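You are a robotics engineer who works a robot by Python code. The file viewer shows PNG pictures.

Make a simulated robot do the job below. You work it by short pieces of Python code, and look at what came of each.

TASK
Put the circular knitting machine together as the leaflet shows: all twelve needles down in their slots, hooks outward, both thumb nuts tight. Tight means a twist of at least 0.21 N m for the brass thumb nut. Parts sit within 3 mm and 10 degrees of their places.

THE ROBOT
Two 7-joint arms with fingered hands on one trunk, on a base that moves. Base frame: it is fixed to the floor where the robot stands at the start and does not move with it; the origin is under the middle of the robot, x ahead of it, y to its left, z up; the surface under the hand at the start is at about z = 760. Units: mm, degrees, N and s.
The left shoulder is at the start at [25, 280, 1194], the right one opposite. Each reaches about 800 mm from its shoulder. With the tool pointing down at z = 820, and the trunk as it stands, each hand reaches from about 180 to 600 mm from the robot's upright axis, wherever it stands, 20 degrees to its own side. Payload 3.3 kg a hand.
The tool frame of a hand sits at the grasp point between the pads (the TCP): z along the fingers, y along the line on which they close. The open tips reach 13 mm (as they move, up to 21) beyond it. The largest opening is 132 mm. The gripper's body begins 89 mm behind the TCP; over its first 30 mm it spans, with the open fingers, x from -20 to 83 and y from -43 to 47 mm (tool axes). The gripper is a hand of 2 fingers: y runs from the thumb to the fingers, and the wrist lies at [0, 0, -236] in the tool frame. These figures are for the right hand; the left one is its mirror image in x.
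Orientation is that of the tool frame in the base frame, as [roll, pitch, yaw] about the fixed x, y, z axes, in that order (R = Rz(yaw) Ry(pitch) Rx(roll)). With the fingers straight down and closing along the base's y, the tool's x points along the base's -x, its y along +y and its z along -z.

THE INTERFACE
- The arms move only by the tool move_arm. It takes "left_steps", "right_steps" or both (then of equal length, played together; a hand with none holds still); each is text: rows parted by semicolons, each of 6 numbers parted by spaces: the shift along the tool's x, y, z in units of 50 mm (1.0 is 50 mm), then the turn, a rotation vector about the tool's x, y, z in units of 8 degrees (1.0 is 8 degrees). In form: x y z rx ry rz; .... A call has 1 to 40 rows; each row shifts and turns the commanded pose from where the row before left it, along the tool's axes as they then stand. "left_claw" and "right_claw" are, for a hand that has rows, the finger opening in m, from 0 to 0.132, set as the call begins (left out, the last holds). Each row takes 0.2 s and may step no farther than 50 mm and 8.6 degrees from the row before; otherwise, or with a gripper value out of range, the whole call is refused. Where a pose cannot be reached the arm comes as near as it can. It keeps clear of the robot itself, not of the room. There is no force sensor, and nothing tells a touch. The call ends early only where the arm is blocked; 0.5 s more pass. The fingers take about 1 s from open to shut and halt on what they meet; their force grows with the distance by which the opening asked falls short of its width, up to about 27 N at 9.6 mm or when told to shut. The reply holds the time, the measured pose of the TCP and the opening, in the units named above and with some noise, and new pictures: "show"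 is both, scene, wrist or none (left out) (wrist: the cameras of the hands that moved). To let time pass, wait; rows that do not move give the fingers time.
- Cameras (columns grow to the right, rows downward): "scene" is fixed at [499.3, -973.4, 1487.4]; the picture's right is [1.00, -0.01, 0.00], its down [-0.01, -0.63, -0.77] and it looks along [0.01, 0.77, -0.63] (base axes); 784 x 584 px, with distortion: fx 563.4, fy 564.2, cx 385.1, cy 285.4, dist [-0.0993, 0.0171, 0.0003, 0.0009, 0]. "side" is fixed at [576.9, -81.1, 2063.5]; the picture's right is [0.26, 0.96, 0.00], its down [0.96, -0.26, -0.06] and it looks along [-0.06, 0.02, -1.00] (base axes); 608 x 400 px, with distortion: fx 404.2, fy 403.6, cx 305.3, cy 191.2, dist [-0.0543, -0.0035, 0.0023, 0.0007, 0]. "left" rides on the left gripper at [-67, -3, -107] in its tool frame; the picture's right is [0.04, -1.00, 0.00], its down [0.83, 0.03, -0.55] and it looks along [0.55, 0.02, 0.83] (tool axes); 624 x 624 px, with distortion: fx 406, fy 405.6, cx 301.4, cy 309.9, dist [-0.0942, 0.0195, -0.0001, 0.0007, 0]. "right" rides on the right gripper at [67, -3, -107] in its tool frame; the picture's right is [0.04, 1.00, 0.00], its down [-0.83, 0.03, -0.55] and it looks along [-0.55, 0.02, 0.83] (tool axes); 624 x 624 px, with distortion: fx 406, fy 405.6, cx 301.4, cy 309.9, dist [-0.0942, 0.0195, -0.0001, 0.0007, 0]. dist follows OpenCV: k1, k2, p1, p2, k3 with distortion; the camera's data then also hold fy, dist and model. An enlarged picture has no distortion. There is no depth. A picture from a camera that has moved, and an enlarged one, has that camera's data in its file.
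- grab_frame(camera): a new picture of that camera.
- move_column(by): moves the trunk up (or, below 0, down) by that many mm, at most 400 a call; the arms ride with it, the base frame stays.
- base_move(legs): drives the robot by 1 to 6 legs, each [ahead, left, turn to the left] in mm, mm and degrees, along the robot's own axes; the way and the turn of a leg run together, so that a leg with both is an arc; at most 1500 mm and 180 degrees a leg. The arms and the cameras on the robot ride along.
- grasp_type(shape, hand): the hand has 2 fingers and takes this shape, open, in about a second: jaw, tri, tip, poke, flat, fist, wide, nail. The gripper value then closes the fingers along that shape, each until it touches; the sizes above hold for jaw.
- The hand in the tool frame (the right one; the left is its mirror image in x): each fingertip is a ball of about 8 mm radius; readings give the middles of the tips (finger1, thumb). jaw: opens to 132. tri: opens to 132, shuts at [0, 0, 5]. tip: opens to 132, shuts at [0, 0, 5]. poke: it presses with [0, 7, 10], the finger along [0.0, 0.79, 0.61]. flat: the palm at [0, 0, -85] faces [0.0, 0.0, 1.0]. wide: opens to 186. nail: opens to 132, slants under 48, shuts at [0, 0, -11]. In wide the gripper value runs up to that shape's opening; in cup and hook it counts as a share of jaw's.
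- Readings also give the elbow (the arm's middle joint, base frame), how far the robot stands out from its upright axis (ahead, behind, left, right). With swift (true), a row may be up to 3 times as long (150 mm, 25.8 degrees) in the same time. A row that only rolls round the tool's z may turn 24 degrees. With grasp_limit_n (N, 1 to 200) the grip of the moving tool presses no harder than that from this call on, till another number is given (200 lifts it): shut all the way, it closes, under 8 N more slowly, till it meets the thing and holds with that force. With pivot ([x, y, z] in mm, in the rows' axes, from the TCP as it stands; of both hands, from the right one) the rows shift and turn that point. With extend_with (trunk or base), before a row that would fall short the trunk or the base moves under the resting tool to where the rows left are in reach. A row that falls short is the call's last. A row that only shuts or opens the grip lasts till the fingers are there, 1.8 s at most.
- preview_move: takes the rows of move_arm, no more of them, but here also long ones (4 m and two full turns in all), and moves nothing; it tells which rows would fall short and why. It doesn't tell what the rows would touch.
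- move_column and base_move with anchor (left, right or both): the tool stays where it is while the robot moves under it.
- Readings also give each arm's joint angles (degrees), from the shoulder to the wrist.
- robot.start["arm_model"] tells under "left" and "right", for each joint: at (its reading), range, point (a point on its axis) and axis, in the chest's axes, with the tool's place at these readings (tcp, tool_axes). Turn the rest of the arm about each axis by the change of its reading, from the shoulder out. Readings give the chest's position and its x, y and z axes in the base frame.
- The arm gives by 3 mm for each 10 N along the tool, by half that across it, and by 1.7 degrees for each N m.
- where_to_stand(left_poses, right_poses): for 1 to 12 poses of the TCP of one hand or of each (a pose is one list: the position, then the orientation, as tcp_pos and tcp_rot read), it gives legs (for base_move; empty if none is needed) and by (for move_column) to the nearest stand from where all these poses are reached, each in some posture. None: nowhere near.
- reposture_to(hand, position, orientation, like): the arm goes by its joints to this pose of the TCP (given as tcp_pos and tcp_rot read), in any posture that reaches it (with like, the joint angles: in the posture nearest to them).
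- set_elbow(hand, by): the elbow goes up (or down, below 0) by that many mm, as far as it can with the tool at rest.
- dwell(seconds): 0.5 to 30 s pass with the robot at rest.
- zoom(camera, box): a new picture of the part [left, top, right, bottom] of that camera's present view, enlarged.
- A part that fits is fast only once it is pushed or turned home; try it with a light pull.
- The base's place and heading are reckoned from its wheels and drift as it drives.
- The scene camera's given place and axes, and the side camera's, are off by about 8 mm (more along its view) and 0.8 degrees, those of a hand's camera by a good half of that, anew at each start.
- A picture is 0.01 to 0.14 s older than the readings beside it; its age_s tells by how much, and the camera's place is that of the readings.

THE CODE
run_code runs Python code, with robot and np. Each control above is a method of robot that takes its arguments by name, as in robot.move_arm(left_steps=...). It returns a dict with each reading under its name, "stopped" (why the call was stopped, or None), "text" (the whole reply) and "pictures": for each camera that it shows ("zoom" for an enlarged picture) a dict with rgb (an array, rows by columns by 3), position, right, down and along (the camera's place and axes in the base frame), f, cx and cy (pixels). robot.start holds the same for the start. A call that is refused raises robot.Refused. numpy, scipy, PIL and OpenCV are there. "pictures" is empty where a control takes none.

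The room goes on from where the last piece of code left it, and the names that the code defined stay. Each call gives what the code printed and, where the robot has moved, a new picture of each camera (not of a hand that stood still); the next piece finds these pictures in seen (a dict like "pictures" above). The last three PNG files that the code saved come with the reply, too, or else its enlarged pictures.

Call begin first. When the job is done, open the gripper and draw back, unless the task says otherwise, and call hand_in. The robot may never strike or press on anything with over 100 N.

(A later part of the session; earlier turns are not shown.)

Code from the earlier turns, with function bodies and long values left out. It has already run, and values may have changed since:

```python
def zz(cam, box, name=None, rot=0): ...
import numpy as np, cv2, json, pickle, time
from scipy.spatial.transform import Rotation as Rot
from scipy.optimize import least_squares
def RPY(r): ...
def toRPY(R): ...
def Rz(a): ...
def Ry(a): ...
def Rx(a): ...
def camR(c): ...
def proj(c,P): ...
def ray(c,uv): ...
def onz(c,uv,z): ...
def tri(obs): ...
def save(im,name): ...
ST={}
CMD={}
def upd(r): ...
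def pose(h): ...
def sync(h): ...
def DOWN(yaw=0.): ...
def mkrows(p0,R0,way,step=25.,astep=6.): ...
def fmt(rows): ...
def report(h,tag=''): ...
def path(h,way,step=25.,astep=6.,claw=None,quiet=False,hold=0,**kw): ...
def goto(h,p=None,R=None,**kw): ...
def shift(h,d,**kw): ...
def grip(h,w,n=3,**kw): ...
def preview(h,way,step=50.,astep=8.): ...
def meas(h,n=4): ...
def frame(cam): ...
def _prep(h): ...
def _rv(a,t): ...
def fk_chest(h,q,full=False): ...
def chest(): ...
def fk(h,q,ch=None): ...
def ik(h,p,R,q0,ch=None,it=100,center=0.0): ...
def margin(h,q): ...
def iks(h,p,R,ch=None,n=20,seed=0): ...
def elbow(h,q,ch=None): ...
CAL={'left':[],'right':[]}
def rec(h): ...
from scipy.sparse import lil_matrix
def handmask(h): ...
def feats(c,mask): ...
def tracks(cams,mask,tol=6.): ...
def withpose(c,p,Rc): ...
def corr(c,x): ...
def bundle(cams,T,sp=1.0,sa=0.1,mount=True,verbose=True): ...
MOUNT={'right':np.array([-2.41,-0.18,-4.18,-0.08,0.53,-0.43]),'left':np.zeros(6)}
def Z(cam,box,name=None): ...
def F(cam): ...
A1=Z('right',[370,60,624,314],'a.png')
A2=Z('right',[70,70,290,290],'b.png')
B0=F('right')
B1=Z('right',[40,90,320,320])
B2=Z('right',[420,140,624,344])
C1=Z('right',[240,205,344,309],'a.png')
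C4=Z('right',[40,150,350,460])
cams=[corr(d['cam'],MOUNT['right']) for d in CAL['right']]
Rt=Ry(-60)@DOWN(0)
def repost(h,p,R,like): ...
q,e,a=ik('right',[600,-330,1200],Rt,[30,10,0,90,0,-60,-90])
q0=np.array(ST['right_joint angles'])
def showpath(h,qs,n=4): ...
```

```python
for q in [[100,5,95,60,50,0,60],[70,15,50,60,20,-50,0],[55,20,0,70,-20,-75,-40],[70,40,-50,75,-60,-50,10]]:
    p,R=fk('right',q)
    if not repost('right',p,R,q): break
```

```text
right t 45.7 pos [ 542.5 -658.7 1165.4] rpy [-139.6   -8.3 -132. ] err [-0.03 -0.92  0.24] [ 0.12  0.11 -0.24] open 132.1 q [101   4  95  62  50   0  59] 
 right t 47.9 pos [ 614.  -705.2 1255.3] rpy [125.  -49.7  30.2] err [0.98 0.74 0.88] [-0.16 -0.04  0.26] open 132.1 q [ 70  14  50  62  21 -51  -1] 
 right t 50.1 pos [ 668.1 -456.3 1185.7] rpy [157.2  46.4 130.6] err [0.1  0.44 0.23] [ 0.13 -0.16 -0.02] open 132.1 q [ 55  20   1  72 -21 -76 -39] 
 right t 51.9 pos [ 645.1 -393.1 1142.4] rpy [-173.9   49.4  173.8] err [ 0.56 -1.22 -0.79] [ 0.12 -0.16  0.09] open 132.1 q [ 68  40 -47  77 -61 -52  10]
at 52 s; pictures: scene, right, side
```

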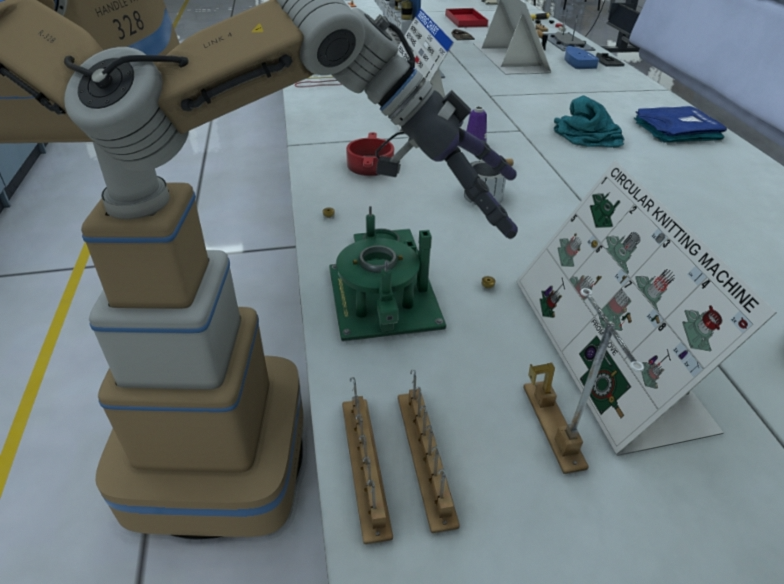

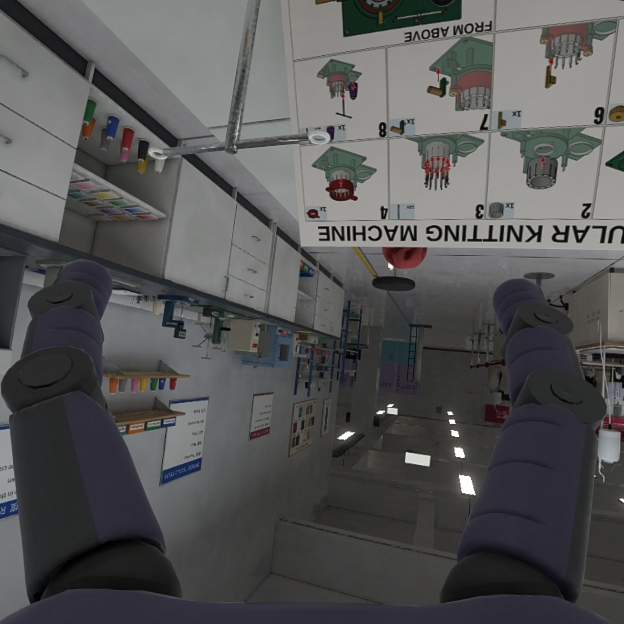

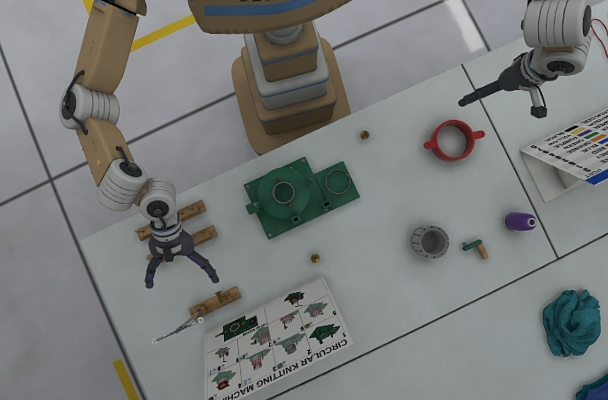

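```python
M0=np.array([489,-129,860.])
def zoomat(cam,P,size,name=None):
    c=F(cam); uv=proj(c,P)[0]; d=np.linalg.norm(np.array(P)-c['position']); hw=size/2*c['f']/d
    H,W=c['rgb'].shape[:2]; hw=min(max(hw,10),min(H,W)/2)
    u=np.clip(uv[0],hw,W-hw); v=np.clip(uv[1],hw,H-hw)
    return Z(cam,[u-hw,v-hw,u+hw,v+hw],name)
MV=[]
def trygo(h,p,R,**kw):
    t=preview(h,[(p,R)])
    if 'every row' not in t: print('skip',p,t); return False
    goto(h,p,R,**kw); return True
trygo('right',[520,-330,1090],Ry(-15)@DOWN(0))
for p,R in [([470,-140,1060],DOWN(10)),([500,-170,1060],DOWN(55)),([500,-170,1060],DOWN(100)),([520,-150,1060],DOWN(145)),([520,-130,1060],DOWN(185))]:
    if trygo('right',p,R):
        rec('right'); MV.append(zoomat('right',M0,240))
for i,n in zip((0,2,-1),'abc'): save(MV[i]['rgb'],n+'.png')
```

```text
right t 53.6 pos [ 521.  -330.5 1091.1] rpy [-179.7   15.  -180. ] err [ 1.  -0.5  1.1] [-0.29  0.   -0.08] open 132.1 q [ 95  38 -86  75 -85  -8  37] 
 right t 56.4 pos [ 470.6 -140.9 1061. ] rpy [ 179.9    0.2 -170.2] err [ 0.6 -0.9  1. ] [ 0.13 -0.18 -0.2 ] open 132.1 q [ 105    3 -117   65  -72   24   52] 
 right t 59.1 pos [ 500.6 -169.5 1058.2] rpy [-179.8   -0.2 -124.9] err [ 0.6  0.5 -1.8] [-0.28 -0.05  0.1 ] open 132.1 q [ 107    1 -130   57  -64   35    3] 
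 right t 61.6 pos [ 500.8 -170.  1060. ] rpy [-179.9   -0.2  -79.9] err [0.8 0.  0. ] [-0.18 -0.13  0.1 ] open 132.1 q [ 106    1 -129   57  -65   34  -42] 
 right t 64.7 pos [ 518.5 -149.4 1060.1] rpy [179.9  -0.3 -34.8] err [-1.5  0.6  0.1] [-0.25 -0.19  0.2 ] open 132.1 q [ 106   -8 -141   46  -57   46  -84] 
 right t 67.2 pos [ 519.8 -131.4 1060.6] rpy [179.7  -0.2   5.2] err [-0.2 -1.4  0.6] [-0.28 -0.23  0.2 ] open 132.1 q [ 107  -11 -147   47  -50   51 -116]
at 68 s; pictures: scene, right, side, a.png, b.png, c.png
```

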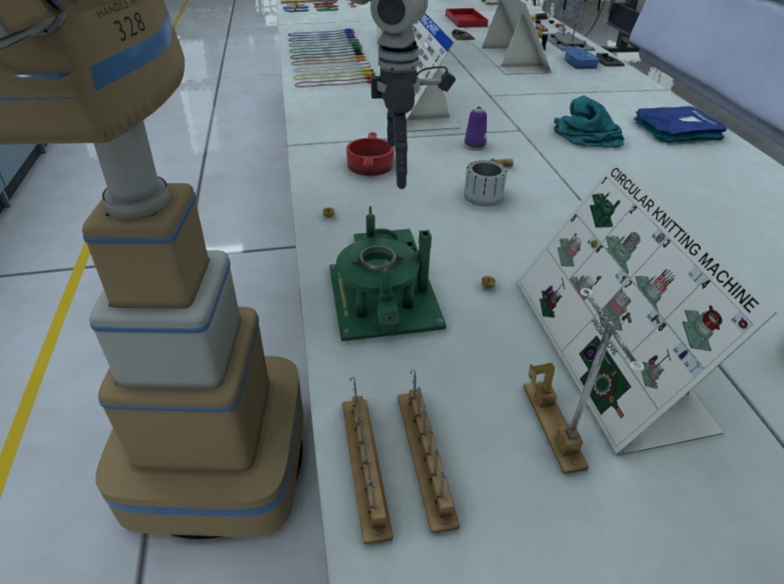

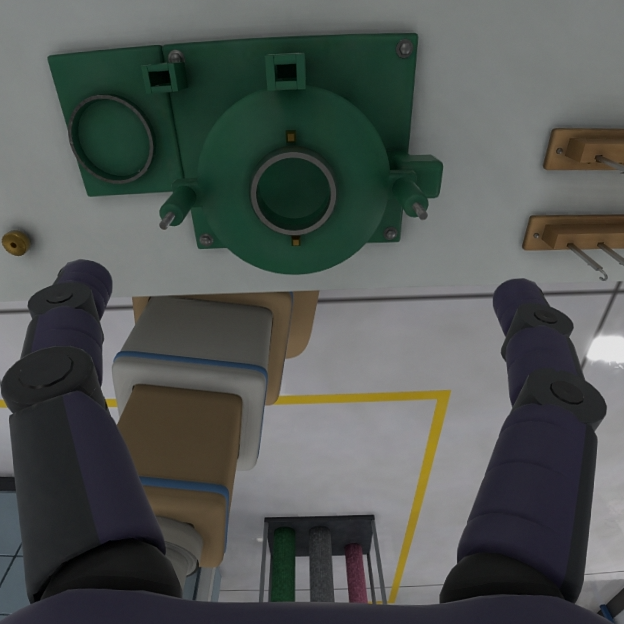

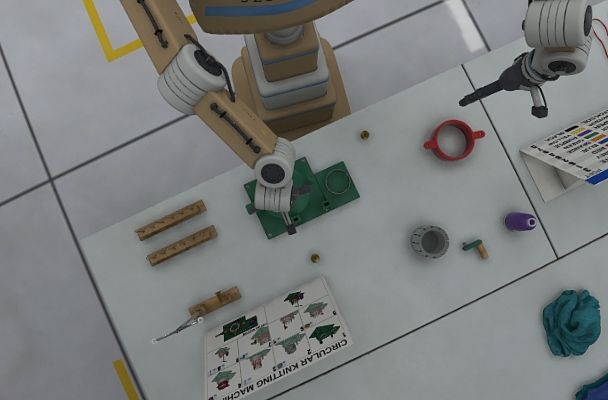

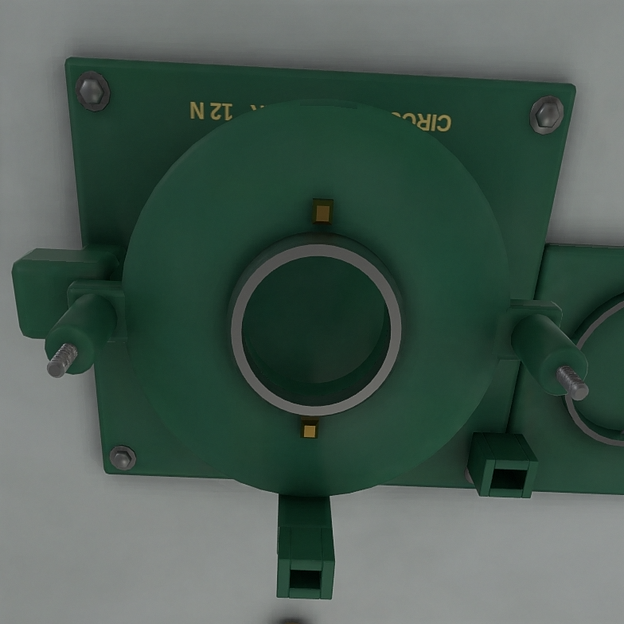

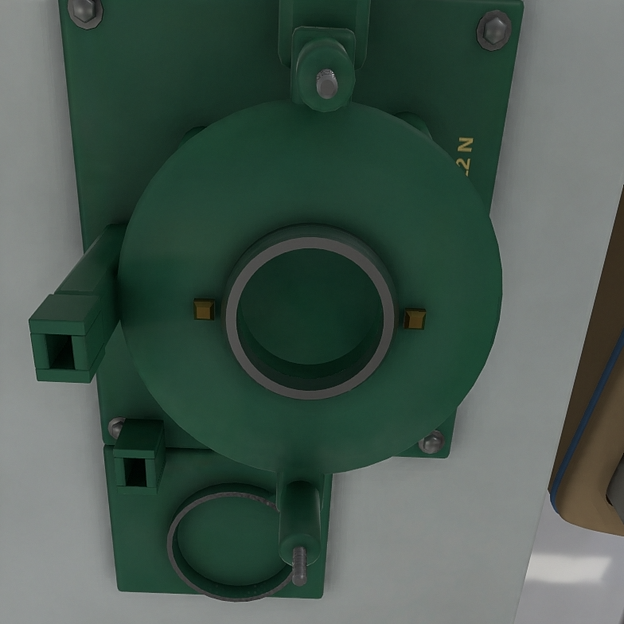

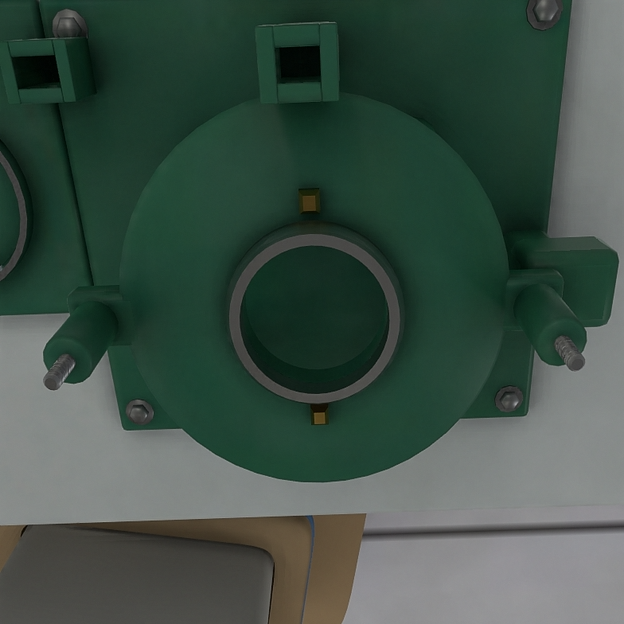

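```python
cams=[d['cam'] for d in CAL['right']]
T=tracks(cams,handmask('right'))
man=dict(key1=[(323,214),(415,321),(320,418)],key2=[(309.5,431),(204,311),(309,203)],stud1=[(54.5,369),(327,87),(577,362)],stud2=[(581,392),(299,580),(52,383)],
post=[(305,581),(62,352),(299,64)],mast=[(508,479),(134,472),(37,71)],b1=[(92,90),(494,29),(509,399)],b3=[(546,114),(432,441),(139,411)])
ix=[9,11,13]; zs=[MV[0],MV[2],MV[4]]
def z2f(zc,fc,uv):
    o,v=ray(zc,uv); return proj(corr(fc,MOUNT['right']),o+v*300)[0]
Tm=[[(i,z2f(z,cams[i],uv)) for i,z,uv in zip(ix,zs,v)] for v in man.values()]
m,dd,P=bundle(cams,T+Tm*3,0.5,0.07)
for k,p in zip(man,P[-len(man):]): print(k,p)
E=[]
for d,x in zip(CAL['right'],dd):
    c=corr(d['cam'],x); Rc=camR(c).T
    E.append(np.r_[d['R'].T@(c['position']-d['p']),Rot.from_matrix(d['R'].T@Rc).as_rotvec(degrees=True),d['cmd'][1].T@(c['position']-d['cmd'][0]),Rot.from_matrix(d['cmd'][1].T@Rc).as_rotvec(degrees=True)])
print(np.array(E)); print(np.mean(E,0),np.std(E,0))
```

```text
tracks 1618 obs 7260 median px 0.13766196676572706 cost 7867.868473163134 it 45
mount [-1.98 -1.04 -4.27 -0.18  0.23 -0.16]
[[  0.37  -0.06  -0.05   0.02   0.01  -0.06 756.  ]
 [  0.21   0.24  -0.08  -0.03  -0.    -0.08 953.  ]
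 [  0.19  -0.02  -0.61   0.11   0.02   0.09 863.  ]
 [ -0.21  -0.01  -0.05  -0.01   0.08  -0.02 720.  ]
 [  0.1    0.03  -0.52   0.02  -0.01   0.06 823.  ]
 [  0.52   0.3    0.27  -0.04   0.05   0.04 802.  ]
 [ -0.29  -0.9    0.59   0.01  -0.04   0.03 391.  ]
 [ -0.07   0.09   0.64  -0.04  -0.04  -0.1  641.  ]
 [ -0.24   1.12   0.31  -0.05   0.01   0.02 824.  ]
 [ -0.48  -0.84  -0.06   0.01   0.03  -0.06 285.  ]
 [  0.05  -0.76   0.29   0.05  -0.02   0.01  78.  ]
 [  0.09   0.72  -0.46  -0.03  -0.02  -0.03  71.  ]
 [  0.04   0.49  -0.35  -0.06  -0.03   0.07  16.  ]
 [ -0.29  -0.4    0.04   0.02  -0.03   0.03  37.  ]]
key1 [ 449.25 -135.42  855.99]
key2 [ 532.37 -120.81  855.51]
stud1 [ 505.78 -214.42  913.35]
stud2 [475.56 -41.82 913.61]
post [ 577.02 -113.23  902.19]
mast [556.64 -10.43 805.45]
b1 [ 435.47 -237.28  771.62]
b3 [401.89 -43.79 769.91]
[[  64.38   -3.66 -106.11  -26.66  -25.53   84.8    64.76   -3.86 -106.49  -26.74  -25.61   84.79]
 [  66.17   -3.57 -107.51  -26.72  -25.58   84.99   64.15   -5.19 -105.8   -26.82  -25.63   84.87]
 [  65.38   -3.12 -106.71  -26.69  -25.57   84.98   64.06   -5.83 -106.09  -26.78  -25.62   84.87]
 [  65.72   -2.97 -105.93  -26.65  -25.52   84.94   64.8    -5.2  -106.54  -26.56  -25.62   85.01]
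 [  66.58   -2.38 -106.69  -26.51  -25.67   84.93   67.1    -4.51 -105.44  -26.83  -25.66   84.76]
 [  66.6    -4.16 -105.97  -26.71  -25.56   85.     65.5    -6.19 -107.17  -26.74  -25.59   84.72]
 [  67.22   -3.69 -106.89  -26.68  -25.49   84.94   66.28   -5.19 -106.61  -26.57  -25.4    84.64]
 [  64.09   -1.98 -105.11  -26.56  -25.81   84.89   64.45   -3.67 -107.12  -26.55  -25.62   84.52]
 [  65.75   -2.58 -105.62  -26.61  -25.46   84.84   64.68   -5.28 -106.46  -26.94  -25.72   84.58]
 [  66.19   -2.65 -106.72  -26.54  -25.61   84.85   64.68   -3.35 -106.99  -26.74  -25.75   85.04]
 [  66.97   -5.08 -108.48  -26.87  -25.48   84.84   65.84   -4.6  -106.74  -26.46  -25.57   84.89]
 [  67.44   -3.35 -105.94  -26.56  -25.71   85.04   67.11   -4.15 -106.28  -26.41  -25.55   85.08]
 [  69.24   -3.32 -106.6   -26.86  -25.54   84.95   67.24   -3.35 -107.16  -26.74  -25.18   84.84]
 [  67.75   -3.19 -107.03  -26.65  -25.71   84.87   66.87   -2.71 -107.75  -26.75  -25.3    84.89]]
[  66.39   -3.26 -106.52  -26.66  -25.59   84.92   65.54   -4.51 -106.62  -26.69  -25.56   84.82] [1.29 0.75 0.81 0.1  0.1  0.07 1.14 0.99 0.59 0.15 0.15 0.16]
at 68 s; pictures: none, as the robot has not moved
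```

```python
MOUNT['right']=m.copy(); MP={k:p for k,p in zip(man,P[-len(man):])}
path('right',[([500,-200,1100],DOWN(100)),([430,-480,1120],DOWN(20))],step=35,astep=8)
MVL=[]
trygo('left',[450,250,1130],DOWN(60),step=35,astep=8)
for p,R in [([500,20,1090],DOWN(30)),([500,0,1090],DOWN(75)),([490,-20,1090],DOWN(120)),([480,-30,1090],DOWN(165)),([470,-30,1100],Ry(-15)@DOWN(190)),([480,20,1170],DOWN(170)),([520,60,1100],Rx(-15)@DOWN(150)),([520,100,1100],DOWN(130))]:
    if trygo('left',p,R,astep=8):
        rec('left'); MVL.append(zoomat('left',M0,260))
for i,n in zip((0,2,3),'abc'): save(MVL[i]['rgb'],n+'.png')
```

```text
right t 73.0 pos [ 429.8 -480.1 1118.4] rpy [-179.9    0.  -160.1] err [-0.2 -0.1 -1.6] [-0.09 -0.03 -0.1 ] open 132.1 q [ 121   46 -132   71  -80   25   -1] 
 left t 75.7 pos [ 449.3  251.3 1130.8] rpy [ 179.8    0.3 -120.4] err [-0.7  1.3  0.8] [ 0.36  0.02 -0.4 ] open 131.8 q [ 119   22 -121   84  -74   28  -62] 
skip [500, 20, 1090] left hand would fall short: row 4, 5 (row 4: the arm would meet the robot's body; short by 9.0 mm and 1.0 degrees; no clear posture reaches the last pose from here; it does with the base 100.0 mm ahead and 0.0 to the left; it does with the tool turned by [-13.0, -7.0, 0.0] degrees about the base axes; with extend_with the robot looks for a place from which the rows are in reach)
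left fingertips at the last pose, as now bent (base frame): [[463.0, 84.0, 1085.0], [537.0, -45.0, 1084.0]]
skip [500, 0, 1090] left hand would fall short: row 5, 6 (row 5: the arm would meet the robot's body; short by 31.0 mm and 2.0 degrees; no clear posture reaches the last pose from here; it does with the base 100.0 mm ahead and 0.0 to the left; it does with the tool turned by [-4.0, -14.0, 0.0] degrees about the base axes; with extend_with the robot looks for a place from which the rows are in reach)
left fingertips at the last pose, as now bent (base frame): [[428.0, 19.0, 1084.0], [572.0, -20.0, 1084.0]]
skip [490, -20, 1090] left hand would fall short: row 6, 7, 8 (row 6: the arm would meet the robot's body; short by 16.0 mm and 3.0 degrees; no clear posture reaches the last pose from here; it does with the base 71.0 mm ahead and -71.0 to the left; it does with the tool turned by [-13.0, -7.0, 0.0] degrees about the base axes; with extend_with the robot looks for a place from which the rows are in reach)
left fingertips at the last pose, as now bent (base frame): [[426.0, -57.0, 1084.0], [555.0, 17.0, 1085.0]]
skip [480, -30, 1090] left hand would fall short: row 10, 11, 12, 13, 14 (row 10: the arm would meet the robot's body; short by 9.0 mm and 3.0 degrees; no clear posture reaches the last pose from here; it does with the base 0.0 mm ahead and -100.0 to the left; it does with the tool turned by [-13.0, -7.0, 0.0] degrees about the base axes; with extend_with the robot looks for a place from which the rows are in reach)
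left fingertips at the last pose, as now bent (base frame): [[461.0, -102.0, 1083.0], [499.0, 42.0, 1084.0]]
skip [470, -30, 1100] left hand would fall short: row 16, 17 (row 16: the arm would meet the robot's body; short by 8.0 mm and 4.0 degrees; no clear posture reaches the last pose from here; it does with the base 0.0 mm ahead and -100.0 to the left; it does with the tool turned by [-8.0, -12.0, -2.0] degrees about the base axes; with extend_with the robot looks for a place from which the rows are in reach)
left fingertips at the last pose, as now bent (base frame): [[483.0, -103.0, 1097.0], [458.0, 44.0, 1091.0]]
skip [480, 20, 1170] left hand would fall short: row 11, 12, 13, 14 (row 11: the arm would meet the robot's body; short by 6.0 mm and 3.0 degrees; no clear posture reaches the last pose from here; it does with the base 100.0 mm ahead and 0.0 to the left; it does with the tool turned by [-3.0, -15.0, 0.0] degrees about the base axes; with extend_with the robot looks for a place from which the rows are in reach)
left fingertips at the last pose, as now bent (base frame): [[467.0, -54.0, 1165.0], [493.0, 93.0, 1165.0]]
 left t 79.2 pos [ 520.9   61.  1098.9] rpy [167.   -7.3 -29.2] err [ 0.9  1.  -1.1] [ 0.12  0.09 -0.04] open 131.8 q [ 103  -11 -125   31  -66   48   21] 
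skip [520, 100, 1100] left hand would fall short: row 4 (row 4: joint 3 at its end (1 is at the shoulder); short by 11.0 mm and 6.0 degrees; another posture of the arm reaches the last pose; with extend_with the robot looks for a place from which the rows are in reach)
left fingertips at the last pose, as now bent (base frame): [[463.0, 52.0, 1094.0], [577.0, 148.0, 1095.0]]
Traceback (most recent call last):
  File "code24", line 9, in <module>
    for i,n in zip((0,2,3),'abc'): save(MVL[i]['rgb'],n+'.png')
                                        ~~~^^^
IndexError: list index out of range
at 80 s; pictures: scene, right, left, side, a.png
```

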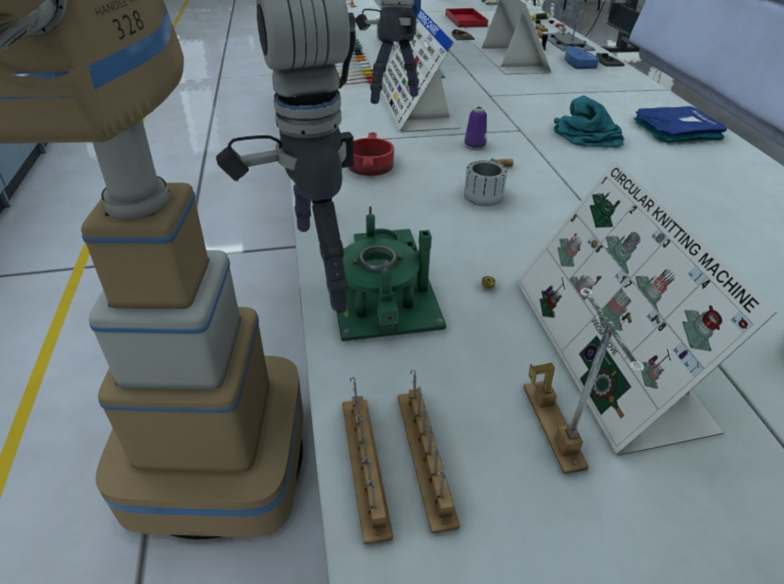

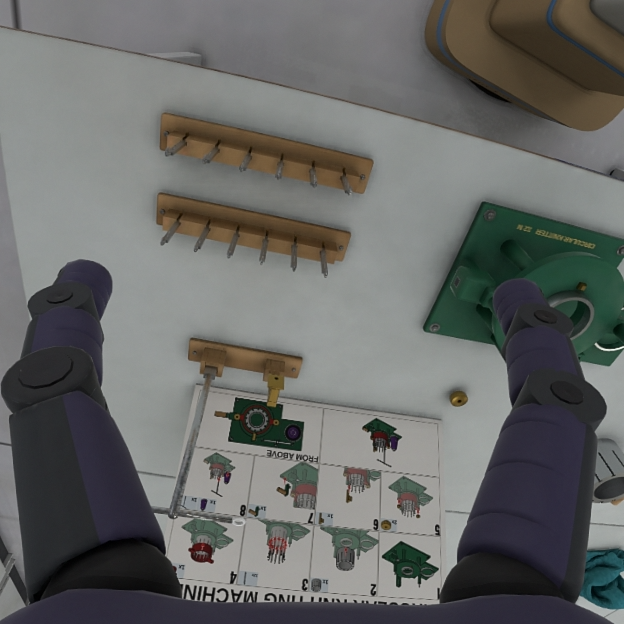

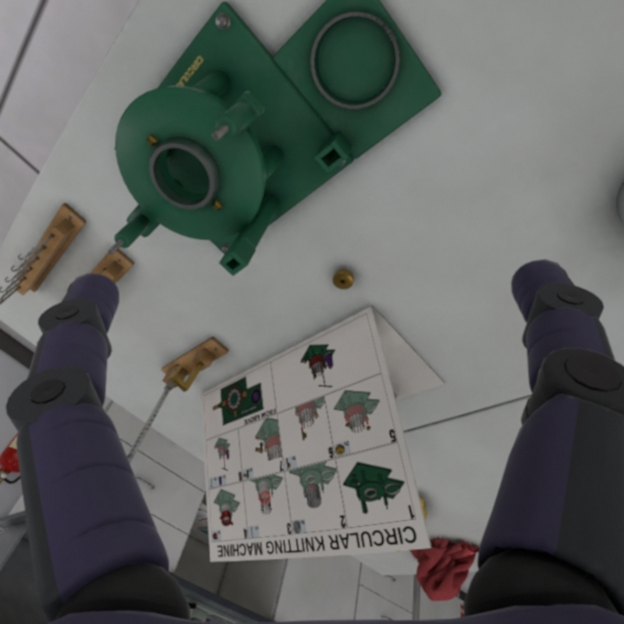

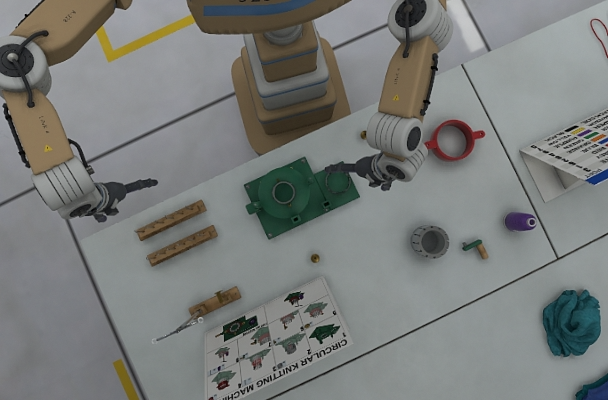

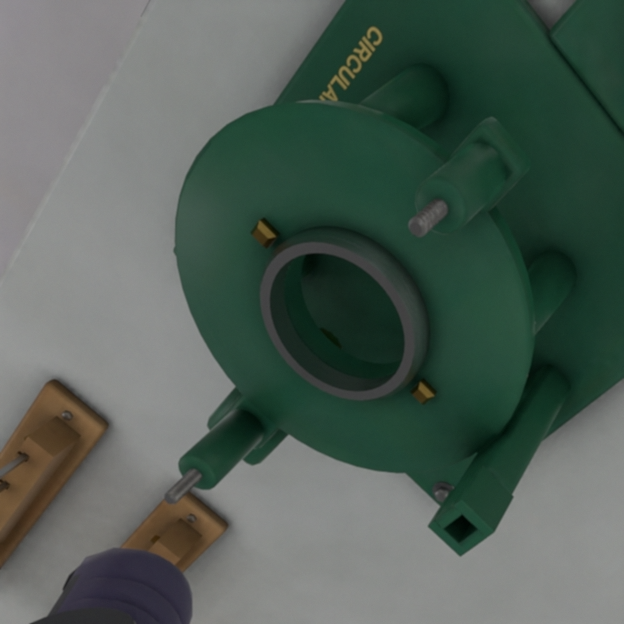

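```python
CYL=np.array([740,280,800.]); LV=[]
for p,R in [([520,180,1100],Rx(-25)@DOWN(140)),([480,200,1100],DOWN(100)),([480,200,1100],DOWN(60)),([470,200,1100],Rx(-15)@DOWN(120)),([500,170,1180],Ry(-15)@DOWN(150)),([500,200,1120],DOWN(175)),([540,300,1030],Ry(-15)@DOWN(190)),([520,420,1030],Ry(-15)@DOWN(170))]:
    if trygo('left',p,R,astep=8):
        rec('left'); MVL.append(zoomat('left',M0,260)); LV.append(zoomat('left',[770,350,790],320))
for i,n in zip((-3,-2,-1),'abc'): save(LV[i]['rgb'],n+'.png')
```

```text
left t 81.9 pos [ 520.3  179.1 1099.3] rpy [160.7 -15.8 -37.2] err [ 0.3 -0.9 -0.7] [ 0.25 -0.24  0.15] open 131.8 q [ 101   19 -109   53  -68   37    0] 
 left t 84.1 pos [ 478.5  200.  1100.6] rpy [-179.9    0.2  -80. ] err [-1.5 -0.   0.6] [ 0.21 -0.06 -0.  ] open 131.8 q [ 112   10 -123   69  -71   30  -23] 
 left t 86.0 pos [ 478.9  199.6 1100.4] rpy [ 179.8    0.3 -120.2] err [-1.1 -0.4  0.4] [ 0.36  0.02 -0.2 ] open 131.8 q [ 116    9 -130   72  -63   34  -58] 
 left t 88.5 pos [ 469.7  198.5 1099.7] rpy [172.5 -12.7 -59.1] err [-0.3 -1.5 -0.3] [0.28 0.02 0.06] open 131.8 q [ 107   26 -110   78  -69   26   -5] 
 left t 90.4 pos [ 499.5  168.4 1180. ] rpy [-172.3  -13.2  -30.5] err [-0.5 -1.6 -0. ] [-0.07 -0.25  0.38] open 131.8 q [ 122   13 -113   82  -73   18   39] 
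 left t 92.1 pos [ 500.1  199.3 1121.4] rpy [-179.7    0.1   -5.1] err [ 0.1 -0.7  1.4] [ 0.31  0.07 -0.1 ] open 131.8 q [ 112    5 -124   55  -77   36   43] 
 left t 94.3 pos [ 540.1  300.  1032.1] rpy [177.7 -14.8  10.3] err [0.1 0.  2.1] [0.35 0.03 0.05] open 131.8 q [ 103   28 -121   74  -59    6   58] 
 left t 96.2 pos [ 518.9  421.7 1029.1] rpy [-177.3  -14.7  -10.5] err [-1.1  1.7 -0.9] [ 0.05  0.06 -0.15] open 131.8 q [ 105   43 -125   74  -56    9   23]
at 97 s; pictures: scene, left, side, a.png, b.png, c.png
```

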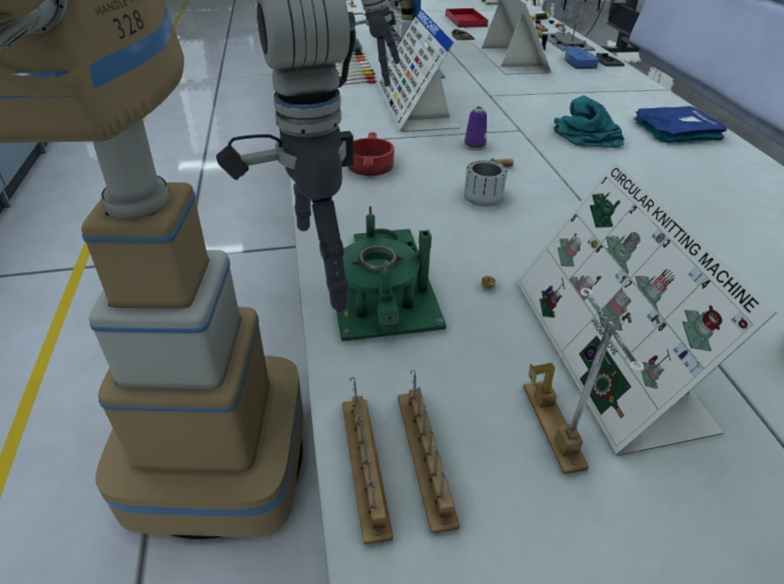

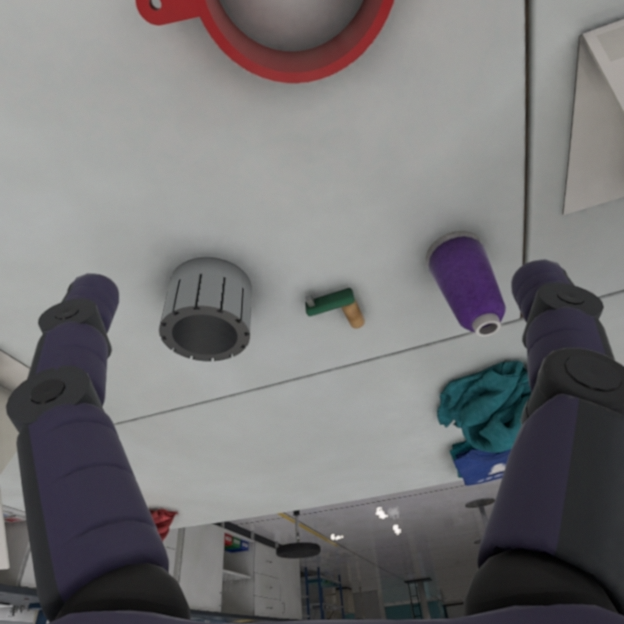

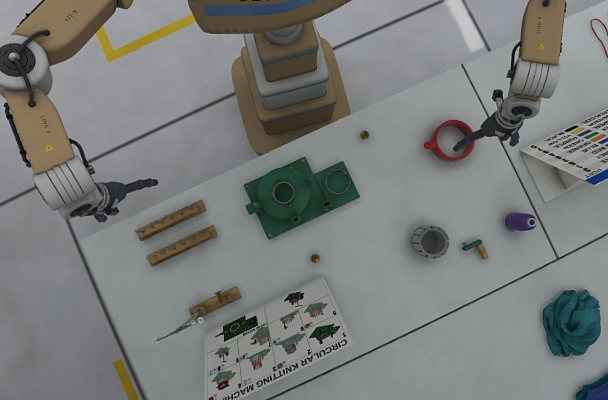

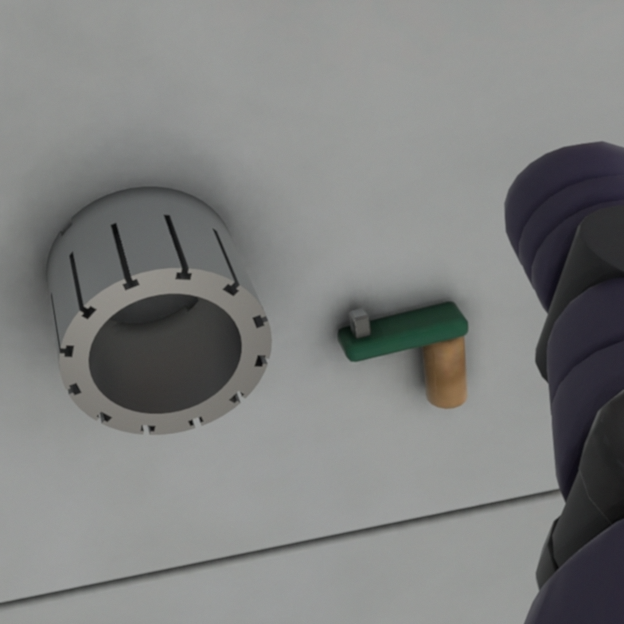

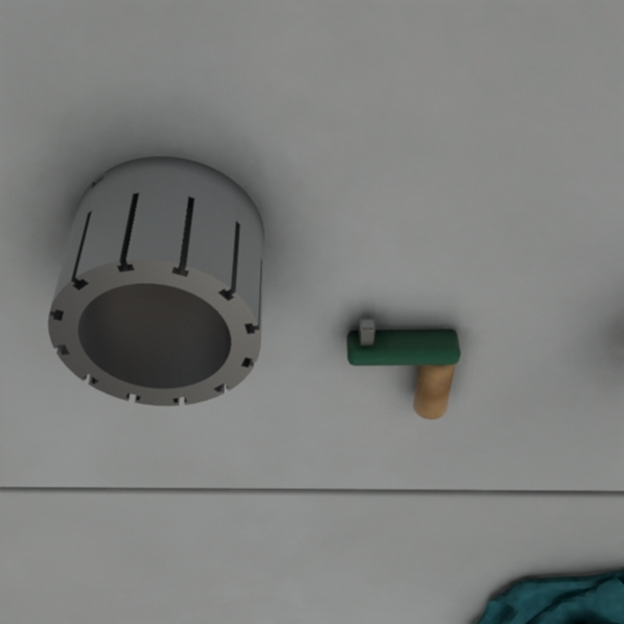

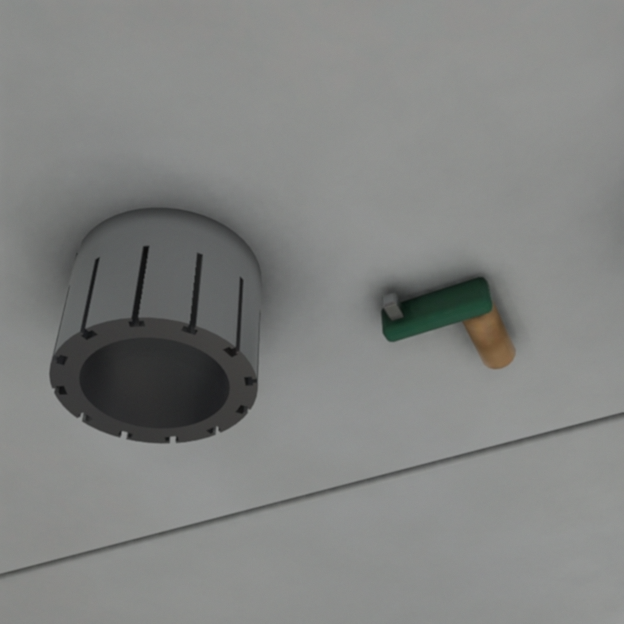

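```python
src=open('lib4.py').read()
src=src.replace("def bundle(cams,T,sp=1.0,sa=0.1,mount=True,verbose=True):","def bundle(cams,T,sp=1.0,sa=0.1,mount=True,verbose=True,flag=None):").replace("c=corr(corr(cams[i],x[6+6*i:12+6*i]),x[:6]);","c=corr(corr(cams[i],x[6+6*i:12+6*i]),x[:6]*(1 if flag is None else flag[i]));")
open('lib4.py','w').write(src); exec(src)
camsR=[corr(corr(d['cam'],x),MOUNT['right']) for d,x in zip(CAL['right'],dd)]
sel=[0,1,2,3,5,7,8,9]
camsJ=[camsR[i] for i in sel]+[d['cam'] for d in CAL['left']]
T=tracks(camsJ,handmask('left'),tol=8)
T=[t for t in T if any(i>=len(sel) for i,uv in t)]
mL,ddL,PL=bundle(camsJ,T,0.5,0.07,flag=[0]*len(sel)+[1]*len(CAL['left']))
def draw(c,pts,name=None,col=(255,0,0),im=None,r=2):
    im=c['rgb'].copy() if im is None else im
    for uv in proj(c,pts):
        if np.all(np.abs(uv)<5000): cv2.circle(im,(int(round(uv[0]*16)),int(round(uv[1]*16))),r*16,col,-1,cv2.LINE_AA,4)
    if name: save(im,name)
    return im
for i,n in zip((0,2,3),'abc'): draw(corr(MVL[i],mL),list(MP.values()),n+'.png')
```

```text
tracks 428 obs 2022 median px 0.16392472127911717 cost 3333.934746824961 it 59
mount [-2.88 -1.24  0.3  -0.22  0.16 -0.37]
[[ -0.09  -0.    -0.07  -0.     0.01  -0.01 129.  ]
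 [ -0.08  -0.1   -0.1   -0.01   0.01  -0.01 135.  ]
 [ -0.05   0.1   -0.05   0.01   0.01  -0.    98.  ]
 [  0.02   0.11   0.11   0.01  -0.01  -0.01  84.  ]
 [  0.04  -0.16   0.26  -0.03   0.     0.   117.  ]
 [ -0.22  -0.06  -0.06  -0.01   0.03  -0.03  60.  ]
 [  0.03   0.     0.05  -0.    -0.     0.    96.  ]
 [  0.19  -0.08  -0.31  -0.02   0.02   0.08  50.  ]
 [  0.6    0.53   0.24  -0.03   0.1   -0.01 297.  ]
 [  0.02   0.11   0.58   0.04   0.     0.08 278.  ]
 [ -0.29  -0.02  -0.72  -0.09   0.03  -0.05  87.  ]
 [ -0.22  -0.19  -0.21  -0.03  -0.03  -0.01  25.  ]
 [  0.11   0.15   0.77   0.01  -0.02  -0.04 243.  ]
 [  0.18  -0.56  -0.57   0.05  -0.     0.05 255.  ]
 [ -0.19   0.4   -0.11  -0.03  -0.03  -0.    46.  ]
 [ -0.01  -0.38   0.03   0.07  -0.    -0.02  17.  ]
 [ -0.23  -0.06  -0.02   0.01  -0.04   0.     5.  ]]
at 97 s; pictures: a.png, b.png, c.png
```

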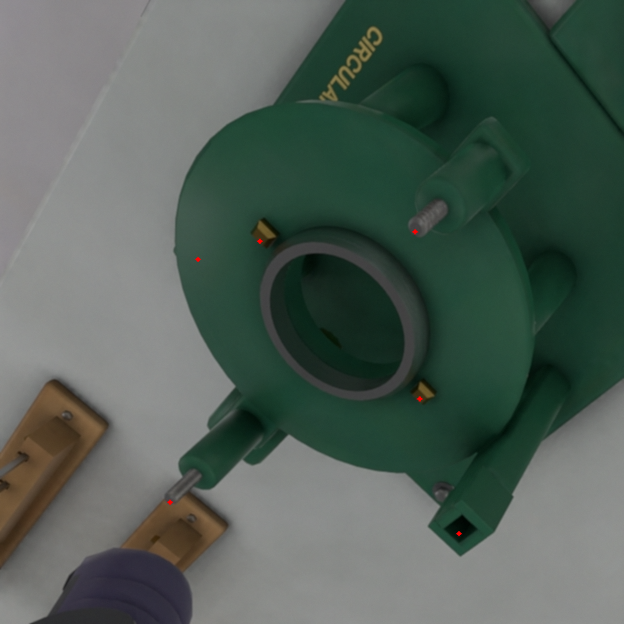

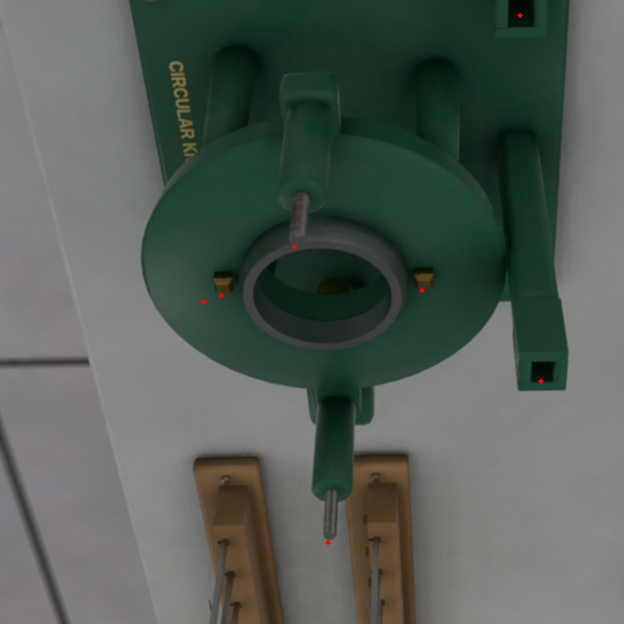

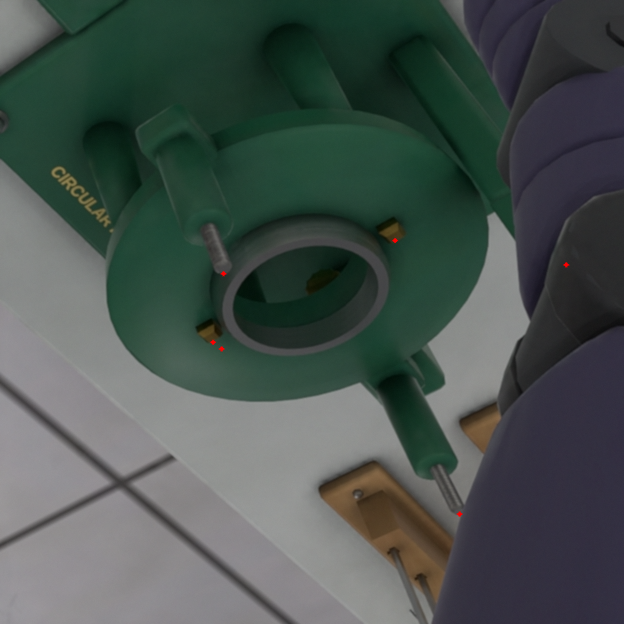

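```python
lib5=r'''
def bundle2(cams,grp,T,W=None,sp=0.5,sa=0.07,m0=None,sf=1e-4,verbose=True,maxit=80):
    n=len(cams); G=max(grp)+1; NM=7*G
    m0=np.zeros((G,7)) if m0 is None else np.array(m0)
    def cam(i,x):
        mm=x[7*grp[i]:7*grp[i]+7]; c=corr(corr(cams[i],x[NM+6*i:NM+6*i+6]),mm[:6]); c['f']=c['f']*(1+mm[6]/100); c['fy']=cams[i].get('fy',cams[i]['f'])*(1+mm[6]/100); return c
    x=np.r_[m0.ravel(),np.zeros(6*n)]; cs=[cam(i,x) for i in range(n)]
    P0=np.array([tri([(cs[i],uv) for i,uv in t])[0] for t in T])
    oi=np.array([i for t in T for i,uv in t]); oj=np.array([j for j,t in enumerate(T) for _ in t]); ouv=np.array([uv for t in T for i,uv in t])
    W=np.ones(len(T)) if W is None else np.array(W); isrob=(W[oj]==1)[:,None]
    def f(x):
        P=x[NM+6*n:].reshape(-1,3); r=np.zeros((len(oi),2))
        for i in range(n):
            s=oi==i
            if s.any(): r[s]=proj(cam(i,x),P[oj[s]])-ouv[s]
        r=r/0.4; nr=np.linalg.norm(r,axis=1,keepdims=True)+1e-9
        r=np.where(isrob,r*np.sqrt(np.log1p(nr**2/2)*2)/nr,r*W[oj][:,None])
        return np.r_[r.ravel(),(x[NM:NM+6*n].reshape(-1,6)/np.r_[[sp]*3,[sa]*3]).ravel(),(x[:NM].reshape(-1,7)/np.r_[[4]*3,[0.5]*3,sf]).ravel()]
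    S=lil_matrix((2*len(oi)+6*n+NM,NM+6*n+3*len(T)),dtype=int)
    for k in range(len(oi)):
        g=grp[oi[k]]; S[2*k:2*k+2,7*g:7*g+7]=1; S[2*k:2*k+2,NM+6*oi[k]:NM+6+6*oi[k]]=1; S[2*k:2*k+2,NM+6*n+3*oj[k]:NM+3+6*n+3*oj[k]]=1
    for k in range(6*n): S[2*len(oi)+k,NM+k]=1
    for k in range(NM): S[2*len(oi)+6*n+k,k]=1
    from scipy.optimize._numdiff import approx_derivative, group_columns
    from scipy.sparse.linalg import spsolve
    import scipy.sparse as sps
    S=S.tocsr(); gr=group_columns(S)
    x=np.r_[x,P0.ravel()]; lam=1e-6; r=f(x)
    for it in range(maxit):
        J=approx_derivative(f,x,method='2-point',abs_step=1e-4,sparsity=(S,gr),f0=r); H=(J.T@J).tocsc(); g=J.T@r
        for k in range(8):
            dx=-spsolve(H+lam*sps.diags(H.diagonal()),g); r2=f(x+dx)
            if r2@r2<r@r: break
            lam*=10
        else: break
        imp=r@r-r2@r2; x=x+dx; r=r2; lam=max(lam/10,1e-11)
        if imp<0.02: break
    if verbose:
        E=np.eye(len(x),NM); C=spsolve(H,E)[:NM]
        print('cost',r@r,'it',it,'pose cost',np.sum(r[2*len(oi):]**2),'of',6*n); print('mount',x[:NM].reshape(-1,7)); print('sd',np.sqrt(np.diag(C)).reshape(-1,7))
    return x[:NM].reshape(-1,7),x[NM:NM+6*n].reshape(-1,6),x[NM+6*n:].reshape(-1,3),r[:2*len(oi)].reshape(-1,2)*0.4
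'''
open('lib5.py','w').write(lib5); exec(lib5)
camsA=[d['cam'] for d in CAL['right']]+[d['cam'] for d in CAL['left']]; nR=len(CAL['right']); grp=[0]*nR+[1]*len(CAL['left'])
camsC=[corr(c,MOUNT['right'] if g==0 else mL) for c,g in zip(camsA,grp)]
TA=tracks(camsC,handmask('left'),tol=4)
TA=[t for t in TA if len(t)>=4 or any(i>=9 for i,uv in t)]
print(len(TA))
manL=dict(key1=[(260,237),(222,286),(208,334)],key2=[(421,394),(423,281),(394,233)],stud1=[(174,498),(330,535),(457,510)],stud2=[(418,228),(297,236),(222,267)],post=[(461,529),(543,372),None])
def z2fL(zc,fc,uv):
    o,v=ray(zc,uv); return proj(fc,o+v*300)[0]
Tm2=[list(t) for t in Tm]
for j,k in enumerate(man):
    for i,uv in zip((0,2,3),manL.get(k,[])):
        if uv: Tm2[j].append((nR+i,z2fL(MVL[i],camsA[nR+i],uv)))
for sf in(1e-4,1.0):
    mm,dA,PA,res=bundle2(camsA,grp,TA+Tm2,[1]*len(TA)+[1.01]*len(Tm2),m0=[np.r_[MOUNT['right'],0],np.r_[mL,0]],sf=sf)
    print(PA[-len(man):]); print(np.abs(res[-38:]).max(1))
```

```text
1405
<string>:32: MatrixRankWarning: Matrix is exactly singular
Traceback (most recent call last):
  File "code27", line 58, in <module>
    mm,dA,PA,res=bundle2(camsA,grp,TA+Tm2,[1]*len(TA)+[1.01]*len(Tm2),m0=[np.r_[MOUNT['right'],0],np.r_[mL,0]],sf=sf)
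                 ~~~~~~~^^^^^^^^^^^^^^^^^^^^^^^^^^^^^^^^^^^^^^^^^^^^^^^^^^^^^^^^^^^^^^^^^^^^^^^^^^^^^^^^^^^^^^^^^^^^^
numpy.linalg.LinAlgError: SVD did not converge
at 97 s; pictures: none, as the robot has not moved
```

```python
src=open('lib5.py').read().replace("H=(J.T@J).tocsc();","H=(J.T@J+1e-5*sps.identity(len(x))).tocsc();"); open('lib5.py','w').write(src); exec(src)
TB=[]
for t in TA:
    P_,e=tri([(camsC[i],uv) for i,uv in t])
    if max(e)<4 and 740<P_[2]<1100: TB.append(t)
print(len(TB))
for sf in(1e-4,1.0):
    mm,dA,PA,res=bundle2(camsA,grp,TB+Tm2,[1]*len(TB)+[1.01]*len(Tm2),m0=[np.r_[MOUNT['right'],0],np.r_[mL,0]],sf=sf)
    print(PA[-len(man):]); print(np.abs(res[-38:]).max(1))
    if sf<1: keep=(mm,dA,PA)
```

```text
1306
cost 3284.220864579026 it 16 pose cost 71.66457891418352 of 138
mount [[-2.09 -2.   -4.83 -0.29  0.19 -0.12 -0.  ]
 [-2.98 -1.27 -0.14 -0.27  0.15 -0.34 -0.  ]]
sd [[0.29 0.57 0.76 0.04 0.04 0.05 0.  ]
 [0.44 0.69 0.73 0.05 0.05 0.05 0.  ]]
[[ 449.19 -135.04  853.41]
 [ 532.97 -120.51  852.83]
 [ 506.22 -214.66  911.34]
 [ 476.06  -40.93  911.83]
 [ 577.8  -112.86  899.95]
 [ 557.36   -9.76  804.28]
 [ 435.44 -237.38  769.48]
 [ 401.98  -43.18  768.91]]
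[0.46 0.28 0.31 0.57 0.15 0.91 0.56 0.42 0.26 0.12 0.13 0.27 0.47 0.27 0.03 1.31 0.44 0.73 0.34 0.32 0.44 0.41 0.36 0.2  0.67 1.07 0.2  0.27 0.24 0.1  0.12
 0.11 0.18 0.13 0.12 0.14 0.53 0.32]
cost 3282.1018934393837 it 19 pose cost 70.23490614638203 of 138
mount [[-2.06 -2.05 -4.4  -0.29  0.18 -0.12 -0.12]
 [-2.93 -1.28  0.33 -0.26  0.15 -0.33 -0.12]]
sd [[0.29 0.57 0.86 0.04 0.04 0.05 0.1 ]
 [0.45 0.69 0.89 0.05 0.05 0.05 0.12]]
[[ 449.17 -135.04  853.29]
 [ 532.97 -120.5   852.7 ]
 [ 506.2  -214.64  911.27]
 [ 476.06  -40.91  911.71]
 [ 577.79 -112.85  899.84]
 [ 557.39   -9.67  804.04]
 [ 435.4  -237.42  769.26]
 [ 401.91  -43.09  768.61]]
[0.47 0.29 0.3  0.58 0.18 0.91 0.56 0.43 0.26 0.12 0.14 0.28 0.46 0.27 0.03 1.3  0.44 0.72 0.34 0.32 0.45 0.46 0.37 0.2  0.68 1.07 0.17 0.3  0.26 0.11 0.13
 0.12 0.17 0.13 0.11 0.14 0.54 0.32]
at 97 s; pictures: none, as the robot has not moved
```

```python
oldR=MOUNT['right'].copy()
MOUNT['right']=keep[0][0,:6].copy(); MOUNT['left']=keep[0][1,:6].copy()
MP={k:p for k,p in zip(man,keep[2][-len(man):])}
camsF=[corr(corr(c,x),MOUNT['right' if g==0 else 'left']) for c,x,g in zip(camsA,keep[1],grp)]
def repose(z,c): return withpose(z,c['position'],camR(c).T)
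MVr=[repose(z,camsF[9+i]) for i,z in enumerate(MV)]
MVl=[repose(z,camsF[nR+i]) for i,z in enumerate(MVL)]
LVl=[repose(z,camsF[nR+1+i]) for i,z in enumerate(LV)]
lib6=r'''
from scipy.ndimage import map_coordinates, gaussian_filter
def circ(c,r,n=72,a0=0,a1=360,R=None):
    a=np.radians(np.linspace(a0,a1,n,endpoint=(a1-a0)<360)); P=np.stack([r*np.cos(a),r*np.sin(a),0*a],1)
    if R is not None: P=P@R.T
    return np.array(c,float)+P
def poly(c,curves,name=None,col=(255,0,0),im=None,closed=True):
    im=c['rgb'].copy() if im is None else im
    for P in curves:
        uv=proj(c,P); cv2.polylines(im,[np.round(uv*16).astype(np.int32)],closed,col,1,cv2.LINE_AA,4)
    if name: save(im,name)
    return im
def edgefit(cams,model,x0,ws=(8,4,2.5),thr=2.0,prior=None,verbose=True):
    """model(x)-> list of (n,3) polylines; fit to the strongest colour edge near each"""
    x=np.array(x0,float); ims=[gaussian_filter(c['rgb'].astype(float),(0.8,0.8,0)) for c in cams]
    for w in ws:
        obs=[]
        for ci,c in enumerate(cams):
            cur=model(x,ci)
            for k,P in enumerate(cur):
                if len(P)<2: continue
                uv=proj(c,P); t=np.gradient(uv,axis=0); t/=np.linalg.norm(t,axis=1,keepdims=True)+1e-9; nn=np.stack([-t[:,1],t[:,0]],1)
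                s=np.arange(-w-1,w+1.01,0.25); Q=uv[:,None,:]+nn[:,None,:]*s[None,:,None]
                V=np.stack([map_coordinates(ims[ci][...,ch],[Q[...,1],Q[...,0]],order=1,mode='nearest') for ch in range(3)],-1)
                g=np.linalg.norm(V[:,8:]-V[:,:-8],axis=2)/2; ss=s[4:-4]; j=g.argmax(1)
                H,W=ims[ci].shape[:2]
                ok=(g.max(1)>thr)&(j>0)&(j<len(ss)-1)&(uv[:,0]>3)&(uv[:,1]>3)&(uv[:,0]<W-4)&(uv[:,1]<H-4)
                if ok.any(): obs.append((ci,k,np.where(ok)[0],(uv+nn*ss[j][:,None])[ok],nn[ok]))
        def f(x):
            M=[model(x,ci) for ci in range(len(cams))]
            r=np.concatenate([np.sum((proj(cams[ci],M[ci][k][ii])-q)*nn,1) for ci,k,ii,q,nn in obs])
            return r if prior is None else np.r_[r,(x-np.array(x0))/np.array(prior)]
        s=least_squares(f,x,loss='cauchy',f_scale=max(w/4,0.5)); x=s.x
    if verbose: print('fit',x,'n',len(s.fun),'med',np.median(np.abs(s.fun)).round(2))
    return x
'''
open('lib6.py','w').write(lib6); exec(lib6)
sl=[[(86,311),(130,283),(183,273),(232,288),(260,320),(261,361),(237,397),(195,422),(148,428),(104,416),(75,388),(68,350)],
[(80,284),(126,267),(180,271),(226,293),(251,328),(247,362),(220,388),(180,401),(133,398),(92,378),(63,349),(58,315)],
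[(62,359),(88,333),(137,322),(190,328),(232,351),(250,381),(242,409),(214,430),(171,439),(124,434),(83,416),(62,389)]]
Ps=np.array([tri([(c,s[k]) for c,s in zip(LVl[-3:],sl)])[0] for k in range(12)]); print(Ps)
cc=Ps.mean(0); print(cc,np.linalg.norm(Ps-cc,axis=1),np.degrees(np.arctan2(*(Ps-cc)[:,1::-1].T)))
xc=edgefit(LVl[-3:],lambda x,i:[circ(x[:3],x[3]),circ(x[:3],x[4])],np.r_[cc,34,47])
poly(LVl[-3],[circ(xc[:3],xc[3]),circ(xc[:3],xc[4]),circ([xc[0],xc[1],760],xc[4])],'a.png')
xs=edgefit(MVr+MVl[:1],lambda x,i:[circ(x[:3],x[3]),circ(x[:3],x[4])],[491,-127.8,860,28,32])
xp=edgefit(MVr+MVl[:1],lambda x,i:[circ(x[:3],x[3])],[491,-127.8,847,76])
poly(MVl[0],[circ(xs[:3],xs[3]),circ(xs[:3],xs[4]),circ(xp[:3],xp[3]),circ(xp[:3],34)],'b.png')
poly(MVr[0],[circ(xs[:3],xs[3]),circ(xs[:3],xs[4]),circ(xp[:3],xp[3]),circ(xp[:3],34)],'c.png')
print('notch',onz(LVl[-3],(64,232),762),onz(LVl[-2],(96,181),762))
```

```text
[[724.57 235.97 833.83]
 [710.07 256.1  835.01]
 [708.63 279.77 834.65]
 [718.92 301.23 834.69]
 [738.74 314.74 835.06]
 [763.01 316.03 834.85]
 [783.96 305.26 835.07]
 [798.06 285.65 834.65]
 [797.71 262.18 836.16]
 [786.54 241.1  836.11]
 [766.56 227.82 836.44]
 [745.37 226.05 834.42]]
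[753.51 270.99 835.08] [45.45 45.93 45.74 45.95 46.17 46.03 45.84 46.9  45.08 44.56 45.13 45.68] [-129.56 -161.08  168.93  138.84  108.66   78.09   48.38   18.22  -11.27  -42.14  -73.18 -100.27]
fit [753.59 270.79 835.21  35.82  49.64] n 415 med 0.25
fit [ 491.05 -127.92  859.99   29.02   29.02] n 864 med 0.23
fit [ 491.04 -127.83  845.84   78.01] n 366 med 0.28
notch [725.24 232.53 762.  ] [723.07 232.45 762.  ]
at 97 s; pictures: a.png, b.png, c.png
```

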